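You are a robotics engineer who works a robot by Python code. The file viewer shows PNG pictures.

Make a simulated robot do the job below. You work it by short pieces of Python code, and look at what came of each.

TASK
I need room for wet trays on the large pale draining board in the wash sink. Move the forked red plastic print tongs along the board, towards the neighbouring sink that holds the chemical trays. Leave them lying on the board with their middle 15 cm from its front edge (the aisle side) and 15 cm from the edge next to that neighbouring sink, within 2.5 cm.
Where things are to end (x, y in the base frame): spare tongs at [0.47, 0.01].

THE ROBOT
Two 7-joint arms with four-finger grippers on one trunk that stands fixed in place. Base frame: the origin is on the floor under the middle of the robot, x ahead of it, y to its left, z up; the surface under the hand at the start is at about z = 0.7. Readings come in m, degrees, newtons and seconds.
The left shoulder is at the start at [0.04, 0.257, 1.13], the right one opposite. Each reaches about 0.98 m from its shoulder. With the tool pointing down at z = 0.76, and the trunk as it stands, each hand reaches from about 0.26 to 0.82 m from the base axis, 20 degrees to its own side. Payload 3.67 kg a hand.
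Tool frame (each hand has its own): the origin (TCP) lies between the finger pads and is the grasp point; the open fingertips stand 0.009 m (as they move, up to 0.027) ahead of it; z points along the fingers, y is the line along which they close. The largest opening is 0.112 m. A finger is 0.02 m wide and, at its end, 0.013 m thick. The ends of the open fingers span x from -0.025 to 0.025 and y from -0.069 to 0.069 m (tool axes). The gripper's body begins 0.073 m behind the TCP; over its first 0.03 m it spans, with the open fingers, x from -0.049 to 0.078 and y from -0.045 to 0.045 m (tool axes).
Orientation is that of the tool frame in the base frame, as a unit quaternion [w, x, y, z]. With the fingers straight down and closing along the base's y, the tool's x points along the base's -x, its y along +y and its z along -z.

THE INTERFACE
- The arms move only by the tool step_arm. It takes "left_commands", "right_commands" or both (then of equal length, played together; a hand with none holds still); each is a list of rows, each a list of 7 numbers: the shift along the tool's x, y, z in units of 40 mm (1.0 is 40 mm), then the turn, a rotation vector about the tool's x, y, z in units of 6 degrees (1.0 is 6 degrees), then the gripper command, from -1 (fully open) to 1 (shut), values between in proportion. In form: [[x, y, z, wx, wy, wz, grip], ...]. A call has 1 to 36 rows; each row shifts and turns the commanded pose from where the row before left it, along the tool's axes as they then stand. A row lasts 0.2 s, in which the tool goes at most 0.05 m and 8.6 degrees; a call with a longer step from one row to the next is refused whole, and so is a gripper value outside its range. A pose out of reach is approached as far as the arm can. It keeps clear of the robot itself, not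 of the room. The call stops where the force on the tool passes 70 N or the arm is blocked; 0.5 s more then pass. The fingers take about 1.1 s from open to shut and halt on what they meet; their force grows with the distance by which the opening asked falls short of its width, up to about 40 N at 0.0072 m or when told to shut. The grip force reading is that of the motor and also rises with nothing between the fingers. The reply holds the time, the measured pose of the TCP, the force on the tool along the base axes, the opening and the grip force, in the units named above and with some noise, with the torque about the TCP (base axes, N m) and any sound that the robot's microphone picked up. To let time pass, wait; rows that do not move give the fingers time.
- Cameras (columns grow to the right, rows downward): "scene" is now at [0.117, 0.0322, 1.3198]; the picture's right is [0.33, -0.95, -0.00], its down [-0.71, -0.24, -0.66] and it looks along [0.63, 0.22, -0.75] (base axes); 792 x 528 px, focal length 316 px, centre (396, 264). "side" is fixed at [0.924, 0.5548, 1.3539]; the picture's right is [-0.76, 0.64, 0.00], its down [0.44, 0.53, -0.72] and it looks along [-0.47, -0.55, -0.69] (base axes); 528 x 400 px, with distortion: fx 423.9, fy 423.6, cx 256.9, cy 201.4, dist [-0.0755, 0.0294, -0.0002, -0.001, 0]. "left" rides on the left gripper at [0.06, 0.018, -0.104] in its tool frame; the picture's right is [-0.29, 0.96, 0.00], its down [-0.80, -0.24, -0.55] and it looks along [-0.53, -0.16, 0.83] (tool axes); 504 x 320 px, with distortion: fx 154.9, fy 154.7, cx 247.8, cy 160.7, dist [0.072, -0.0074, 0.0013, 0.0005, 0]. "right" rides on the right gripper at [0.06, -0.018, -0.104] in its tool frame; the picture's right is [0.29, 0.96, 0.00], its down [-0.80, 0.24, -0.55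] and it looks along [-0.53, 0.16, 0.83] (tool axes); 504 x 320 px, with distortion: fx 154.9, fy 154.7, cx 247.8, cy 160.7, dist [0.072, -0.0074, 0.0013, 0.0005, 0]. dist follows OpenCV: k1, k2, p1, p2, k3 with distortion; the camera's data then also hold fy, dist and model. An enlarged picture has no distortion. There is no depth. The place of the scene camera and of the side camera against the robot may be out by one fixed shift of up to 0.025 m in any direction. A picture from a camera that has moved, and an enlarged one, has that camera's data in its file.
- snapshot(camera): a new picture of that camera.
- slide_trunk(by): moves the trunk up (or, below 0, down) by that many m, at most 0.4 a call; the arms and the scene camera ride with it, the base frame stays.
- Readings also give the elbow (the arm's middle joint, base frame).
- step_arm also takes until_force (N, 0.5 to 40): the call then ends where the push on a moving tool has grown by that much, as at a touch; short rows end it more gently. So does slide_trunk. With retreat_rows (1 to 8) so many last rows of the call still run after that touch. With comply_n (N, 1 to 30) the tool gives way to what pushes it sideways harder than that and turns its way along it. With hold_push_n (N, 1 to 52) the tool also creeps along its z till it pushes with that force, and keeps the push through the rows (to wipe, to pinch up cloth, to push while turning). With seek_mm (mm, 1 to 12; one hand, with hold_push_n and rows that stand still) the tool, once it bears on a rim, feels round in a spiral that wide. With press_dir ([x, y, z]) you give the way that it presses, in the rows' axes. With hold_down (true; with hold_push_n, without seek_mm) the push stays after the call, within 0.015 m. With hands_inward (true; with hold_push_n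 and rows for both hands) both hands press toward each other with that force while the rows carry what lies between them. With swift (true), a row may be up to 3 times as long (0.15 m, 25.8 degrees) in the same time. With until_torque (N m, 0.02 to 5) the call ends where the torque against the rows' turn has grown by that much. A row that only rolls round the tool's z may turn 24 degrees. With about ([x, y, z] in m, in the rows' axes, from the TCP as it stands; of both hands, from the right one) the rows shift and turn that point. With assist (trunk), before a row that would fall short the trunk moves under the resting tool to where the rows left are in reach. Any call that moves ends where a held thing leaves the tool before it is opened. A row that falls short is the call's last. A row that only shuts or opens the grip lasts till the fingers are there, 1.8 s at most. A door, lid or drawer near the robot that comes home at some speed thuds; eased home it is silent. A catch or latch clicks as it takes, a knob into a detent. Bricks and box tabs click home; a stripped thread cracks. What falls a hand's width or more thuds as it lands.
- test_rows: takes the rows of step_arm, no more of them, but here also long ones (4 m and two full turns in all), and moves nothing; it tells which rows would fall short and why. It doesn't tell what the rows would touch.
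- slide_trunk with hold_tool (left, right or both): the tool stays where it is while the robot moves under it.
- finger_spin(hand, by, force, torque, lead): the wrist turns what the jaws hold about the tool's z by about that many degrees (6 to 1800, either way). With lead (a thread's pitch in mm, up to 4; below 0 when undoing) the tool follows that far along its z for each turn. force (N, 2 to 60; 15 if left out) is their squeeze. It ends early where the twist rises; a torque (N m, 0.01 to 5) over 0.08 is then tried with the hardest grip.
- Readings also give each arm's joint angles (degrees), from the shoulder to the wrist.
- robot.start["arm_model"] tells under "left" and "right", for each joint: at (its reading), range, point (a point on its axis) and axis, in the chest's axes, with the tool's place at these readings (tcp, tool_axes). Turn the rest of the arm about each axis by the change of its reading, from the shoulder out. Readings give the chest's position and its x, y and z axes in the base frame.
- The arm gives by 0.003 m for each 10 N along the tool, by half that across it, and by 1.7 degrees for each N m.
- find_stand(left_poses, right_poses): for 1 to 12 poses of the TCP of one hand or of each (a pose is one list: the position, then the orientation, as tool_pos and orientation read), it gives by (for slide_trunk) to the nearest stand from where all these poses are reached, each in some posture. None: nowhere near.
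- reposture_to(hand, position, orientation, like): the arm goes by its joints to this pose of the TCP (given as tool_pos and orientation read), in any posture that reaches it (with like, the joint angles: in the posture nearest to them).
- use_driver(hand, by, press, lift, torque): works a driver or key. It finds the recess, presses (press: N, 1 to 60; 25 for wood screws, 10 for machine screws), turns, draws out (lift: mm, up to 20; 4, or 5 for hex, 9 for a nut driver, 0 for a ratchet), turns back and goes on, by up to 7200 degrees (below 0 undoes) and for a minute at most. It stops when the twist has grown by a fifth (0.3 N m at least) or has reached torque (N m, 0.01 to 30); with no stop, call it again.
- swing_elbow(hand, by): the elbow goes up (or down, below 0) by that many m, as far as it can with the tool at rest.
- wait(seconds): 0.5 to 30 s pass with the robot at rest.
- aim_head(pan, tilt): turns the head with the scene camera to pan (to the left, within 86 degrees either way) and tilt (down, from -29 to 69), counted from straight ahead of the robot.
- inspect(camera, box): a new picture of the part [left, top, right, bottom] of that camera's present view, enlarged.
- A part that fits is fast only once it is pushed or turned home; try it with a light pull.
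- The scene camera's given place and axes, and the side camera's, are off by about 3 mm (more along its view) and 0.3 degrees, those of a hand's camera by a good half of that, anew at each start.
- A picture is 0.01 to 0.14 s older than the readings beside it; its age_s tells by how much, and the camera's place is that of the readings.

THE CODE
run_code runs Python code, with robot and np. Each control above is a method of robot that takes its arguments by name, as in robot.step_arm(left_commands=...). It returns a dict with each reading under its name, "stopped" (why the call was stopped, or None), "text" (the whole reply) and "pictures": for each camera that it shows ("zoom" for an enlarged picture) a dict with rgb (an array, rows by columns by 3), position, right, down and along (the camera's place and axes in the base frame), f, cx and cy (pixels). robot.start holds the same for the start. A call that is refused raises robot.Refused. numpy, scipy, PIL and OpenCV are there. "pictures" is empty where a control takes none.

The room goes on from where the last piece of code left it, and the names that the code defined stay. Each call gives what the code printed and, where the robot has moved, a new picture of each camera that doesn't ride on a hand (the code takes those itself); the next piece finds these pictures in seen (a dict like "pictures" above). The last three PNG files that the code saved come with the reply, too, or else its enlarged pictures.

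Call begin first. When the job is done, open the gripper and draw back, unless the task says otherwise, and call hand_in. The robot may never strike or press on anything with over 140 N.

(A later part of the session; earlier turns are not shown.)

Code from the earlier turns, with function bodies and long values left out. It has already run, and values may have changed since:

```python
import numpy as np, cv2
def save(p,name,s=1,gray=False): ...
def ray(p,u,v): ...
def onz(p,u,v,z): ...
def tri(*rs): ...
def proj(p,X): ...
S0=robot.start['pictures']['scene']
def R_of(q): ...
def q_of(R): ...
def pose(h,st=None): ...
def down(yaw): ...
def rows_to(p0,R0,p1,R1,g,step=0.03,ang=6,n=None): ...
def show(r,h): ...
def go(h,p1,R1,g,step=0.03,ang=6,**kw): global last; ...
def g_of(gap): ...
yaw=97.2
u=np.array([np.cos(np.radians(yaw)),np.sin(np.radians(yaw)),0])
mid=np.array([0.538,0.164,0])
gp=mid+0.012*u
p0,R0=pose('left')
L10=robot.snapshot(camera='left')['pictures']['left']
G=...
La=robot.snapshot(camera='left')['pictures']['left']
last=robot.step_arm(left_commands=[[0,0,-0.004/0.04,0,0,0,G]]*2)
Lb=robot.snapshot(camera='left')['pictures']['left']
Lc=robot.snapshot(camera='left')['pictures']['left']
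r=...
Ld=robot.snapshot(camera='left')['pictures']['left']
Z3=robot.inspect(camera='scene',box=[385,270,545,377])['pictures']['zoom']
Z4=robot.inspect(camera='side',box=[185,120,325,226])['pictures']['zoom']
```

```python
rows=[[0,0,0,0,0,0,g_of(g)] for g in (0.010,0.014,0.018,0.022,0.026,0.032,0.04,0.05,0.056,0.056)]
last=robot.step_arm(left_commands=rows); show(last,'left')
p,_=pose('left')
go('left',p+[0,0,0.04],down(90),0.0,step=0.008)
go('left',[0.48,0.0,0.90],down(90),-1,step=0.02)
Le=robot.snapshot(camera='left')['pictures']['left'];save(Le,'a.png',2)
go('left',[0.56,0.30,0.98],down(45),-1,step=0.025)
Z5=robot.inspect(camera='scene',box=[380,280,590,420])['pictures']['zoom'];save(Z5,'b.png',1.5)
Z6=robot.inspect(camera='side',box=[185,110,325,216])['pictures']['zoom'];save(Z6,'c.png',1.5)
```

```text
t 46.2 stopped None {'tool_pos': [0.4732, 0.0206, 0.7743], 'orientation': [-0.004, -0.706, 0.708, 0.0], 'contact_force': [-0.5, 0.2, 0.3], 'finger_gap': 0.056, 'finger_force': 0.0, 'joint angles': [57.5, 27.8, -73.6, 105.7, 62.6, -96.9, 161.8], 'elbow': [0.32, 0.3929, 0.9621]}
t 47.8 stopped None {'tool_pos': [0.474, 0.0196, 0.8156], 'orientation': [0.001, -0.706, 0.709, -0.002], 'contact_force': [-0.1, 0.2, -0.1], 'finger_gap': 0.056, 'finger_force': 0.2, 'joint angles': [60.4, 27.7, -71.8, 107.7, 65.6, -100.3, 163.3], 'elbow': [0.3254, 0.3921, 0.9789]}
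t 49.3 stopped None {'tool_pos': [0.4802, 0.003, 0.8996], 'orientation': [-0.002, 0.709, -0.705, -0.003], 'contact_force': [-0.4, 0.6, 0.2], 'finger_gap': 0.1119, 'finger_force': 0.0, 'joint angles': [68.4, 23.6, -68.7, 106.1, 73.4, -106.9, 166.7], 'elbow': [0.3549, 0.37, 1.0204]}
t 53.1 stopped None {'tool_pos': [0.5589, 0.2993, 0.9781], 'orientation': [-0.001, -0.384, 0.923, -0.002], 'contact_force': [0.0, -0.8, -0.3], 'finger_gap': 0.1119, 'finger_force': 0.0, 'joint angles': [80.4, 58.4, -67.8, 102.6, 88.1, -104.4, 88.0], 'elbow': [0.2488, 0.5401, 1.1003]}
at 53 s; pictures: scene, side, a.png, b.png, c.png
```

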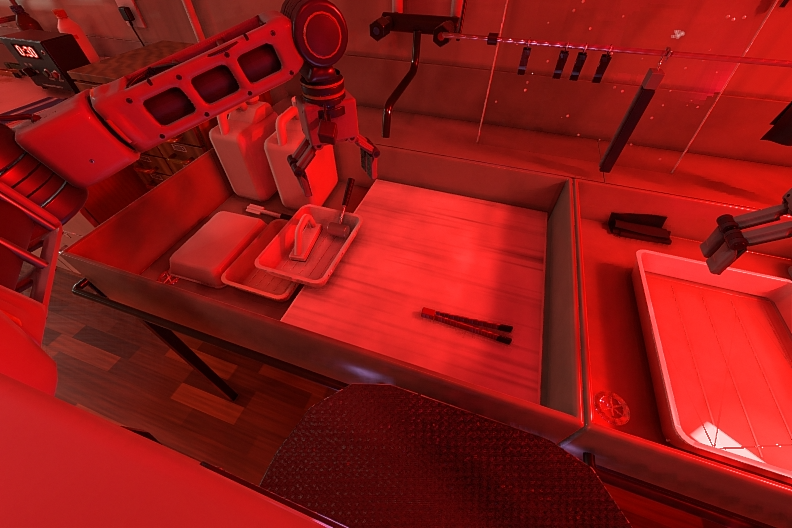

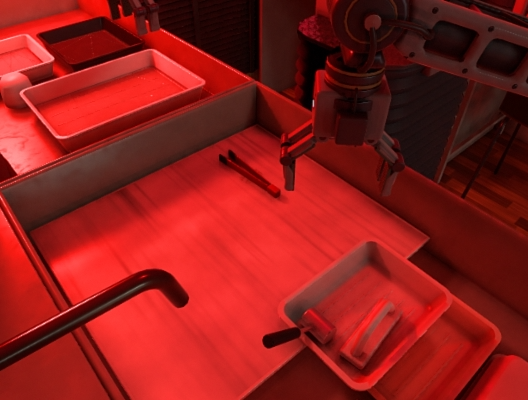

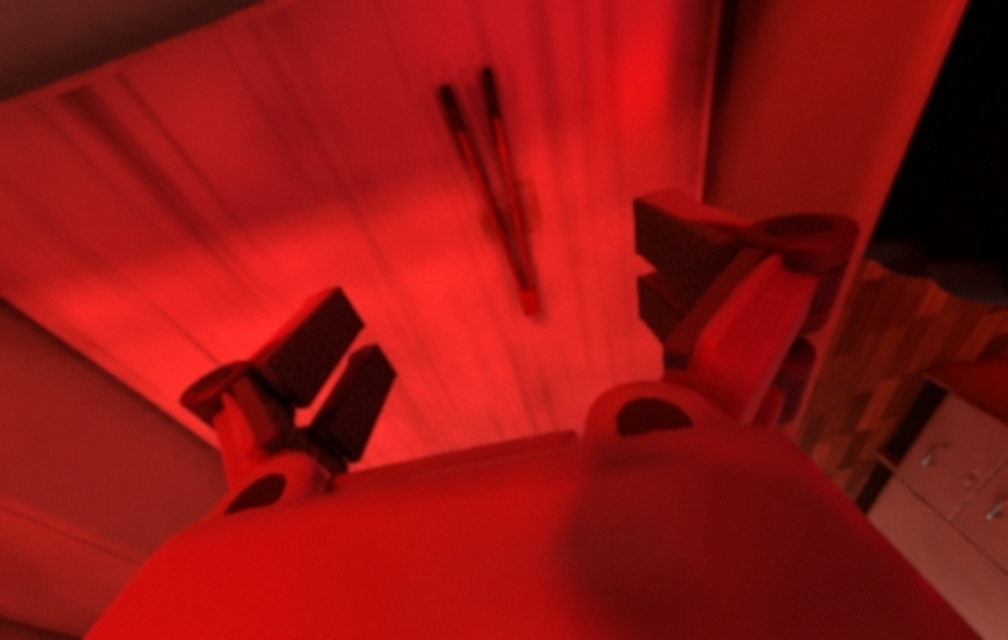

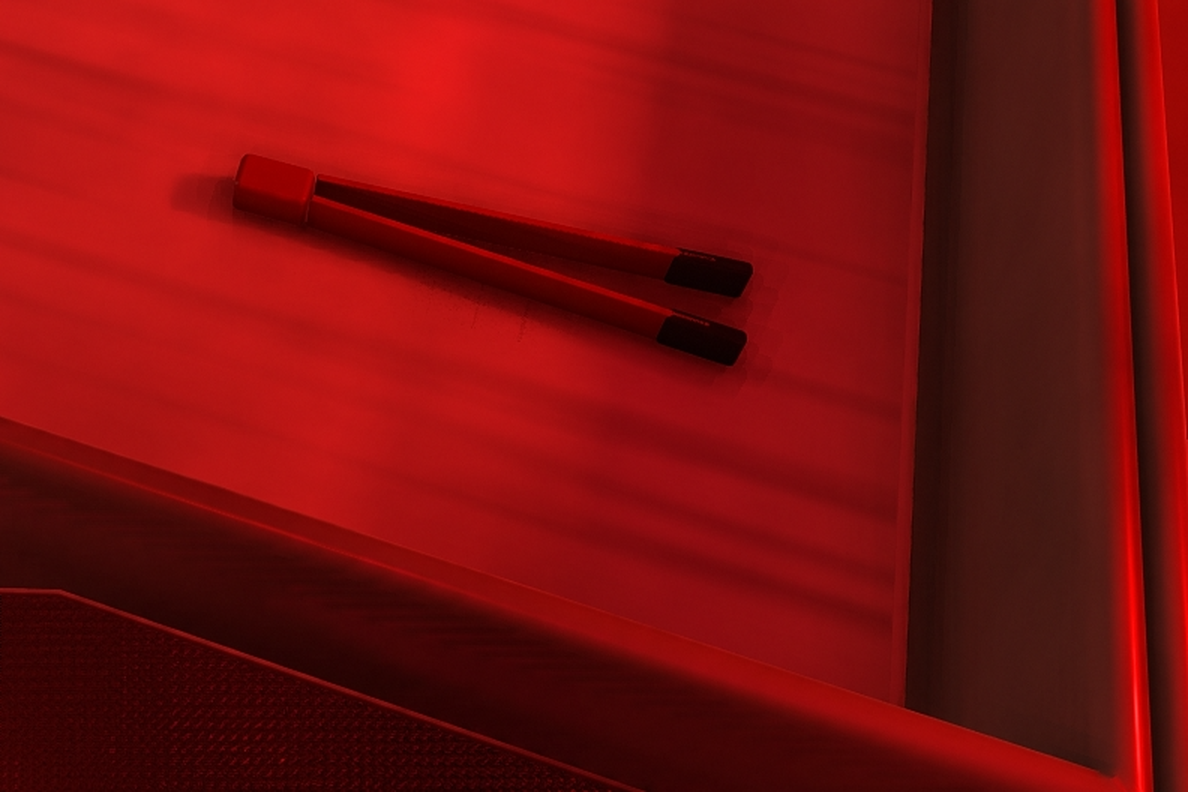

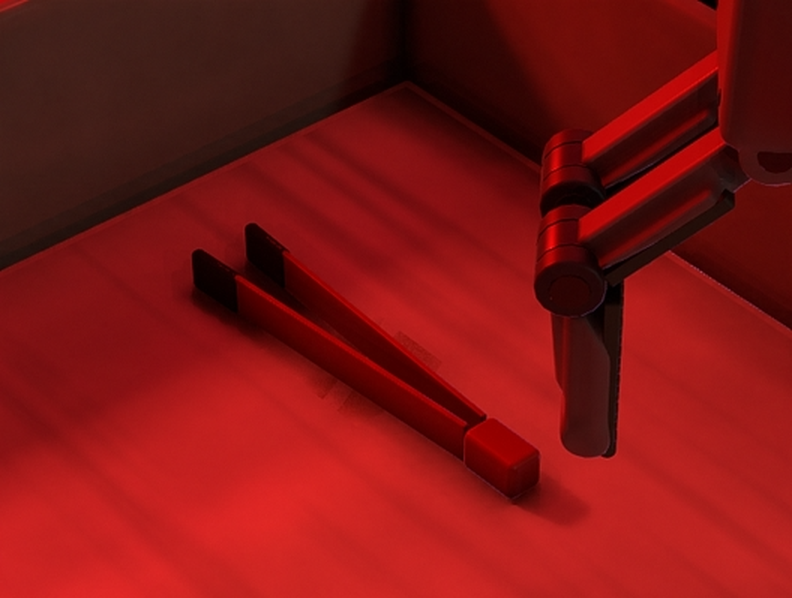

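```python
P={n:onz(Le,uv[0]/2,uv[1]/2,0.764) for n,uv in dict(tf=(444,87),tn=(487,68),end=(531,314)).items()}
m=((P['tf']+P['tn'])/2+P['end'])/2
fe=np.mean([onz(Le,u/2,v/2,0.747) for u,v in [(719,10),(702,195)]],0); re=np.mean([onz(Le,u/2,v/2,0.747) for u,v in [(5,101),(260,3)]],0)
print('hand cam: mid',m.round(4),'front edge x',fe[0].round(4),'side edge y',re[1].round(4),'dist',(m[0]-fe[0]).round(3),(m[1]-re[1]).round(3))
a=tri(ray(Z5,752/1.5,264/1.5),ray(Z6,196/1.5,250/1.5))[0];b=tri(ray(Z5,746/1.5,333/1.5),ray(Z6,250/1.5,224/1.5))[0];e=tri(ray(Z5,240/1.5,167/1.5),ray(Z6,526/1.5,458/1.5))[0]
m2=((a+b)/2+e)/2; c=onz(Z6,408/1.5,82/1.5,m2[2]-0.018)
print('fixed cams: mid',m2.round(4),'corner',c.round(4),'dist',(m2-c).round(3))
save(np.vstack([S0['rgb'][80:330,140:420],seen['scene']['rgb'][80:330,140:420]]),'a.png',2,True)
```

```text
hand cam: mid [0.4765 0.0095 0.764 ] front edge x 0.3305 side edge y -0.1378 dist 0.146 0.147
fixed cams: mid [0.477  0.0056 0.7708] corner [ 0.3322 -0.1452  0.7528] dist [0.145 0.151 0.018]
at 53 s; pictures: a.png
```

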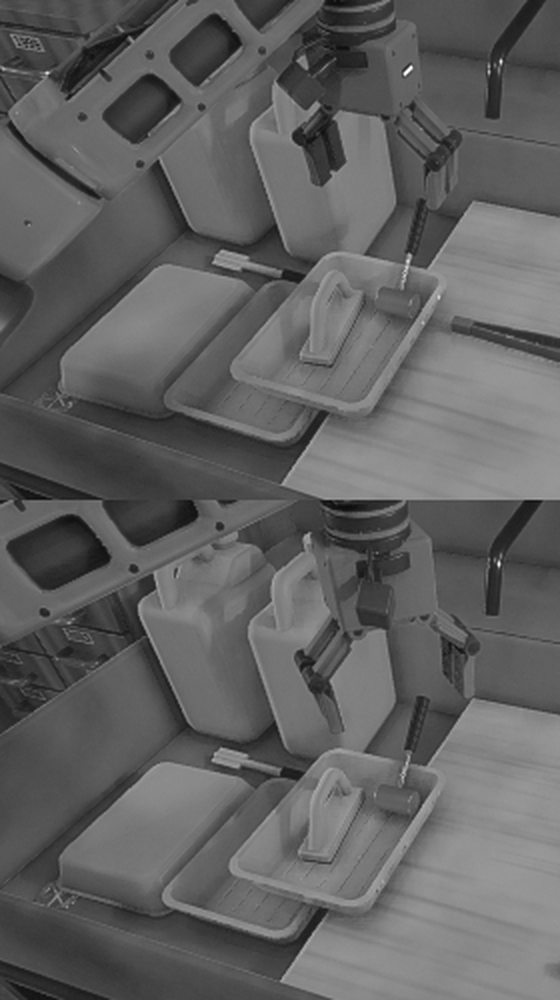

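Request:
hand_in()

```text
Handed in.
```

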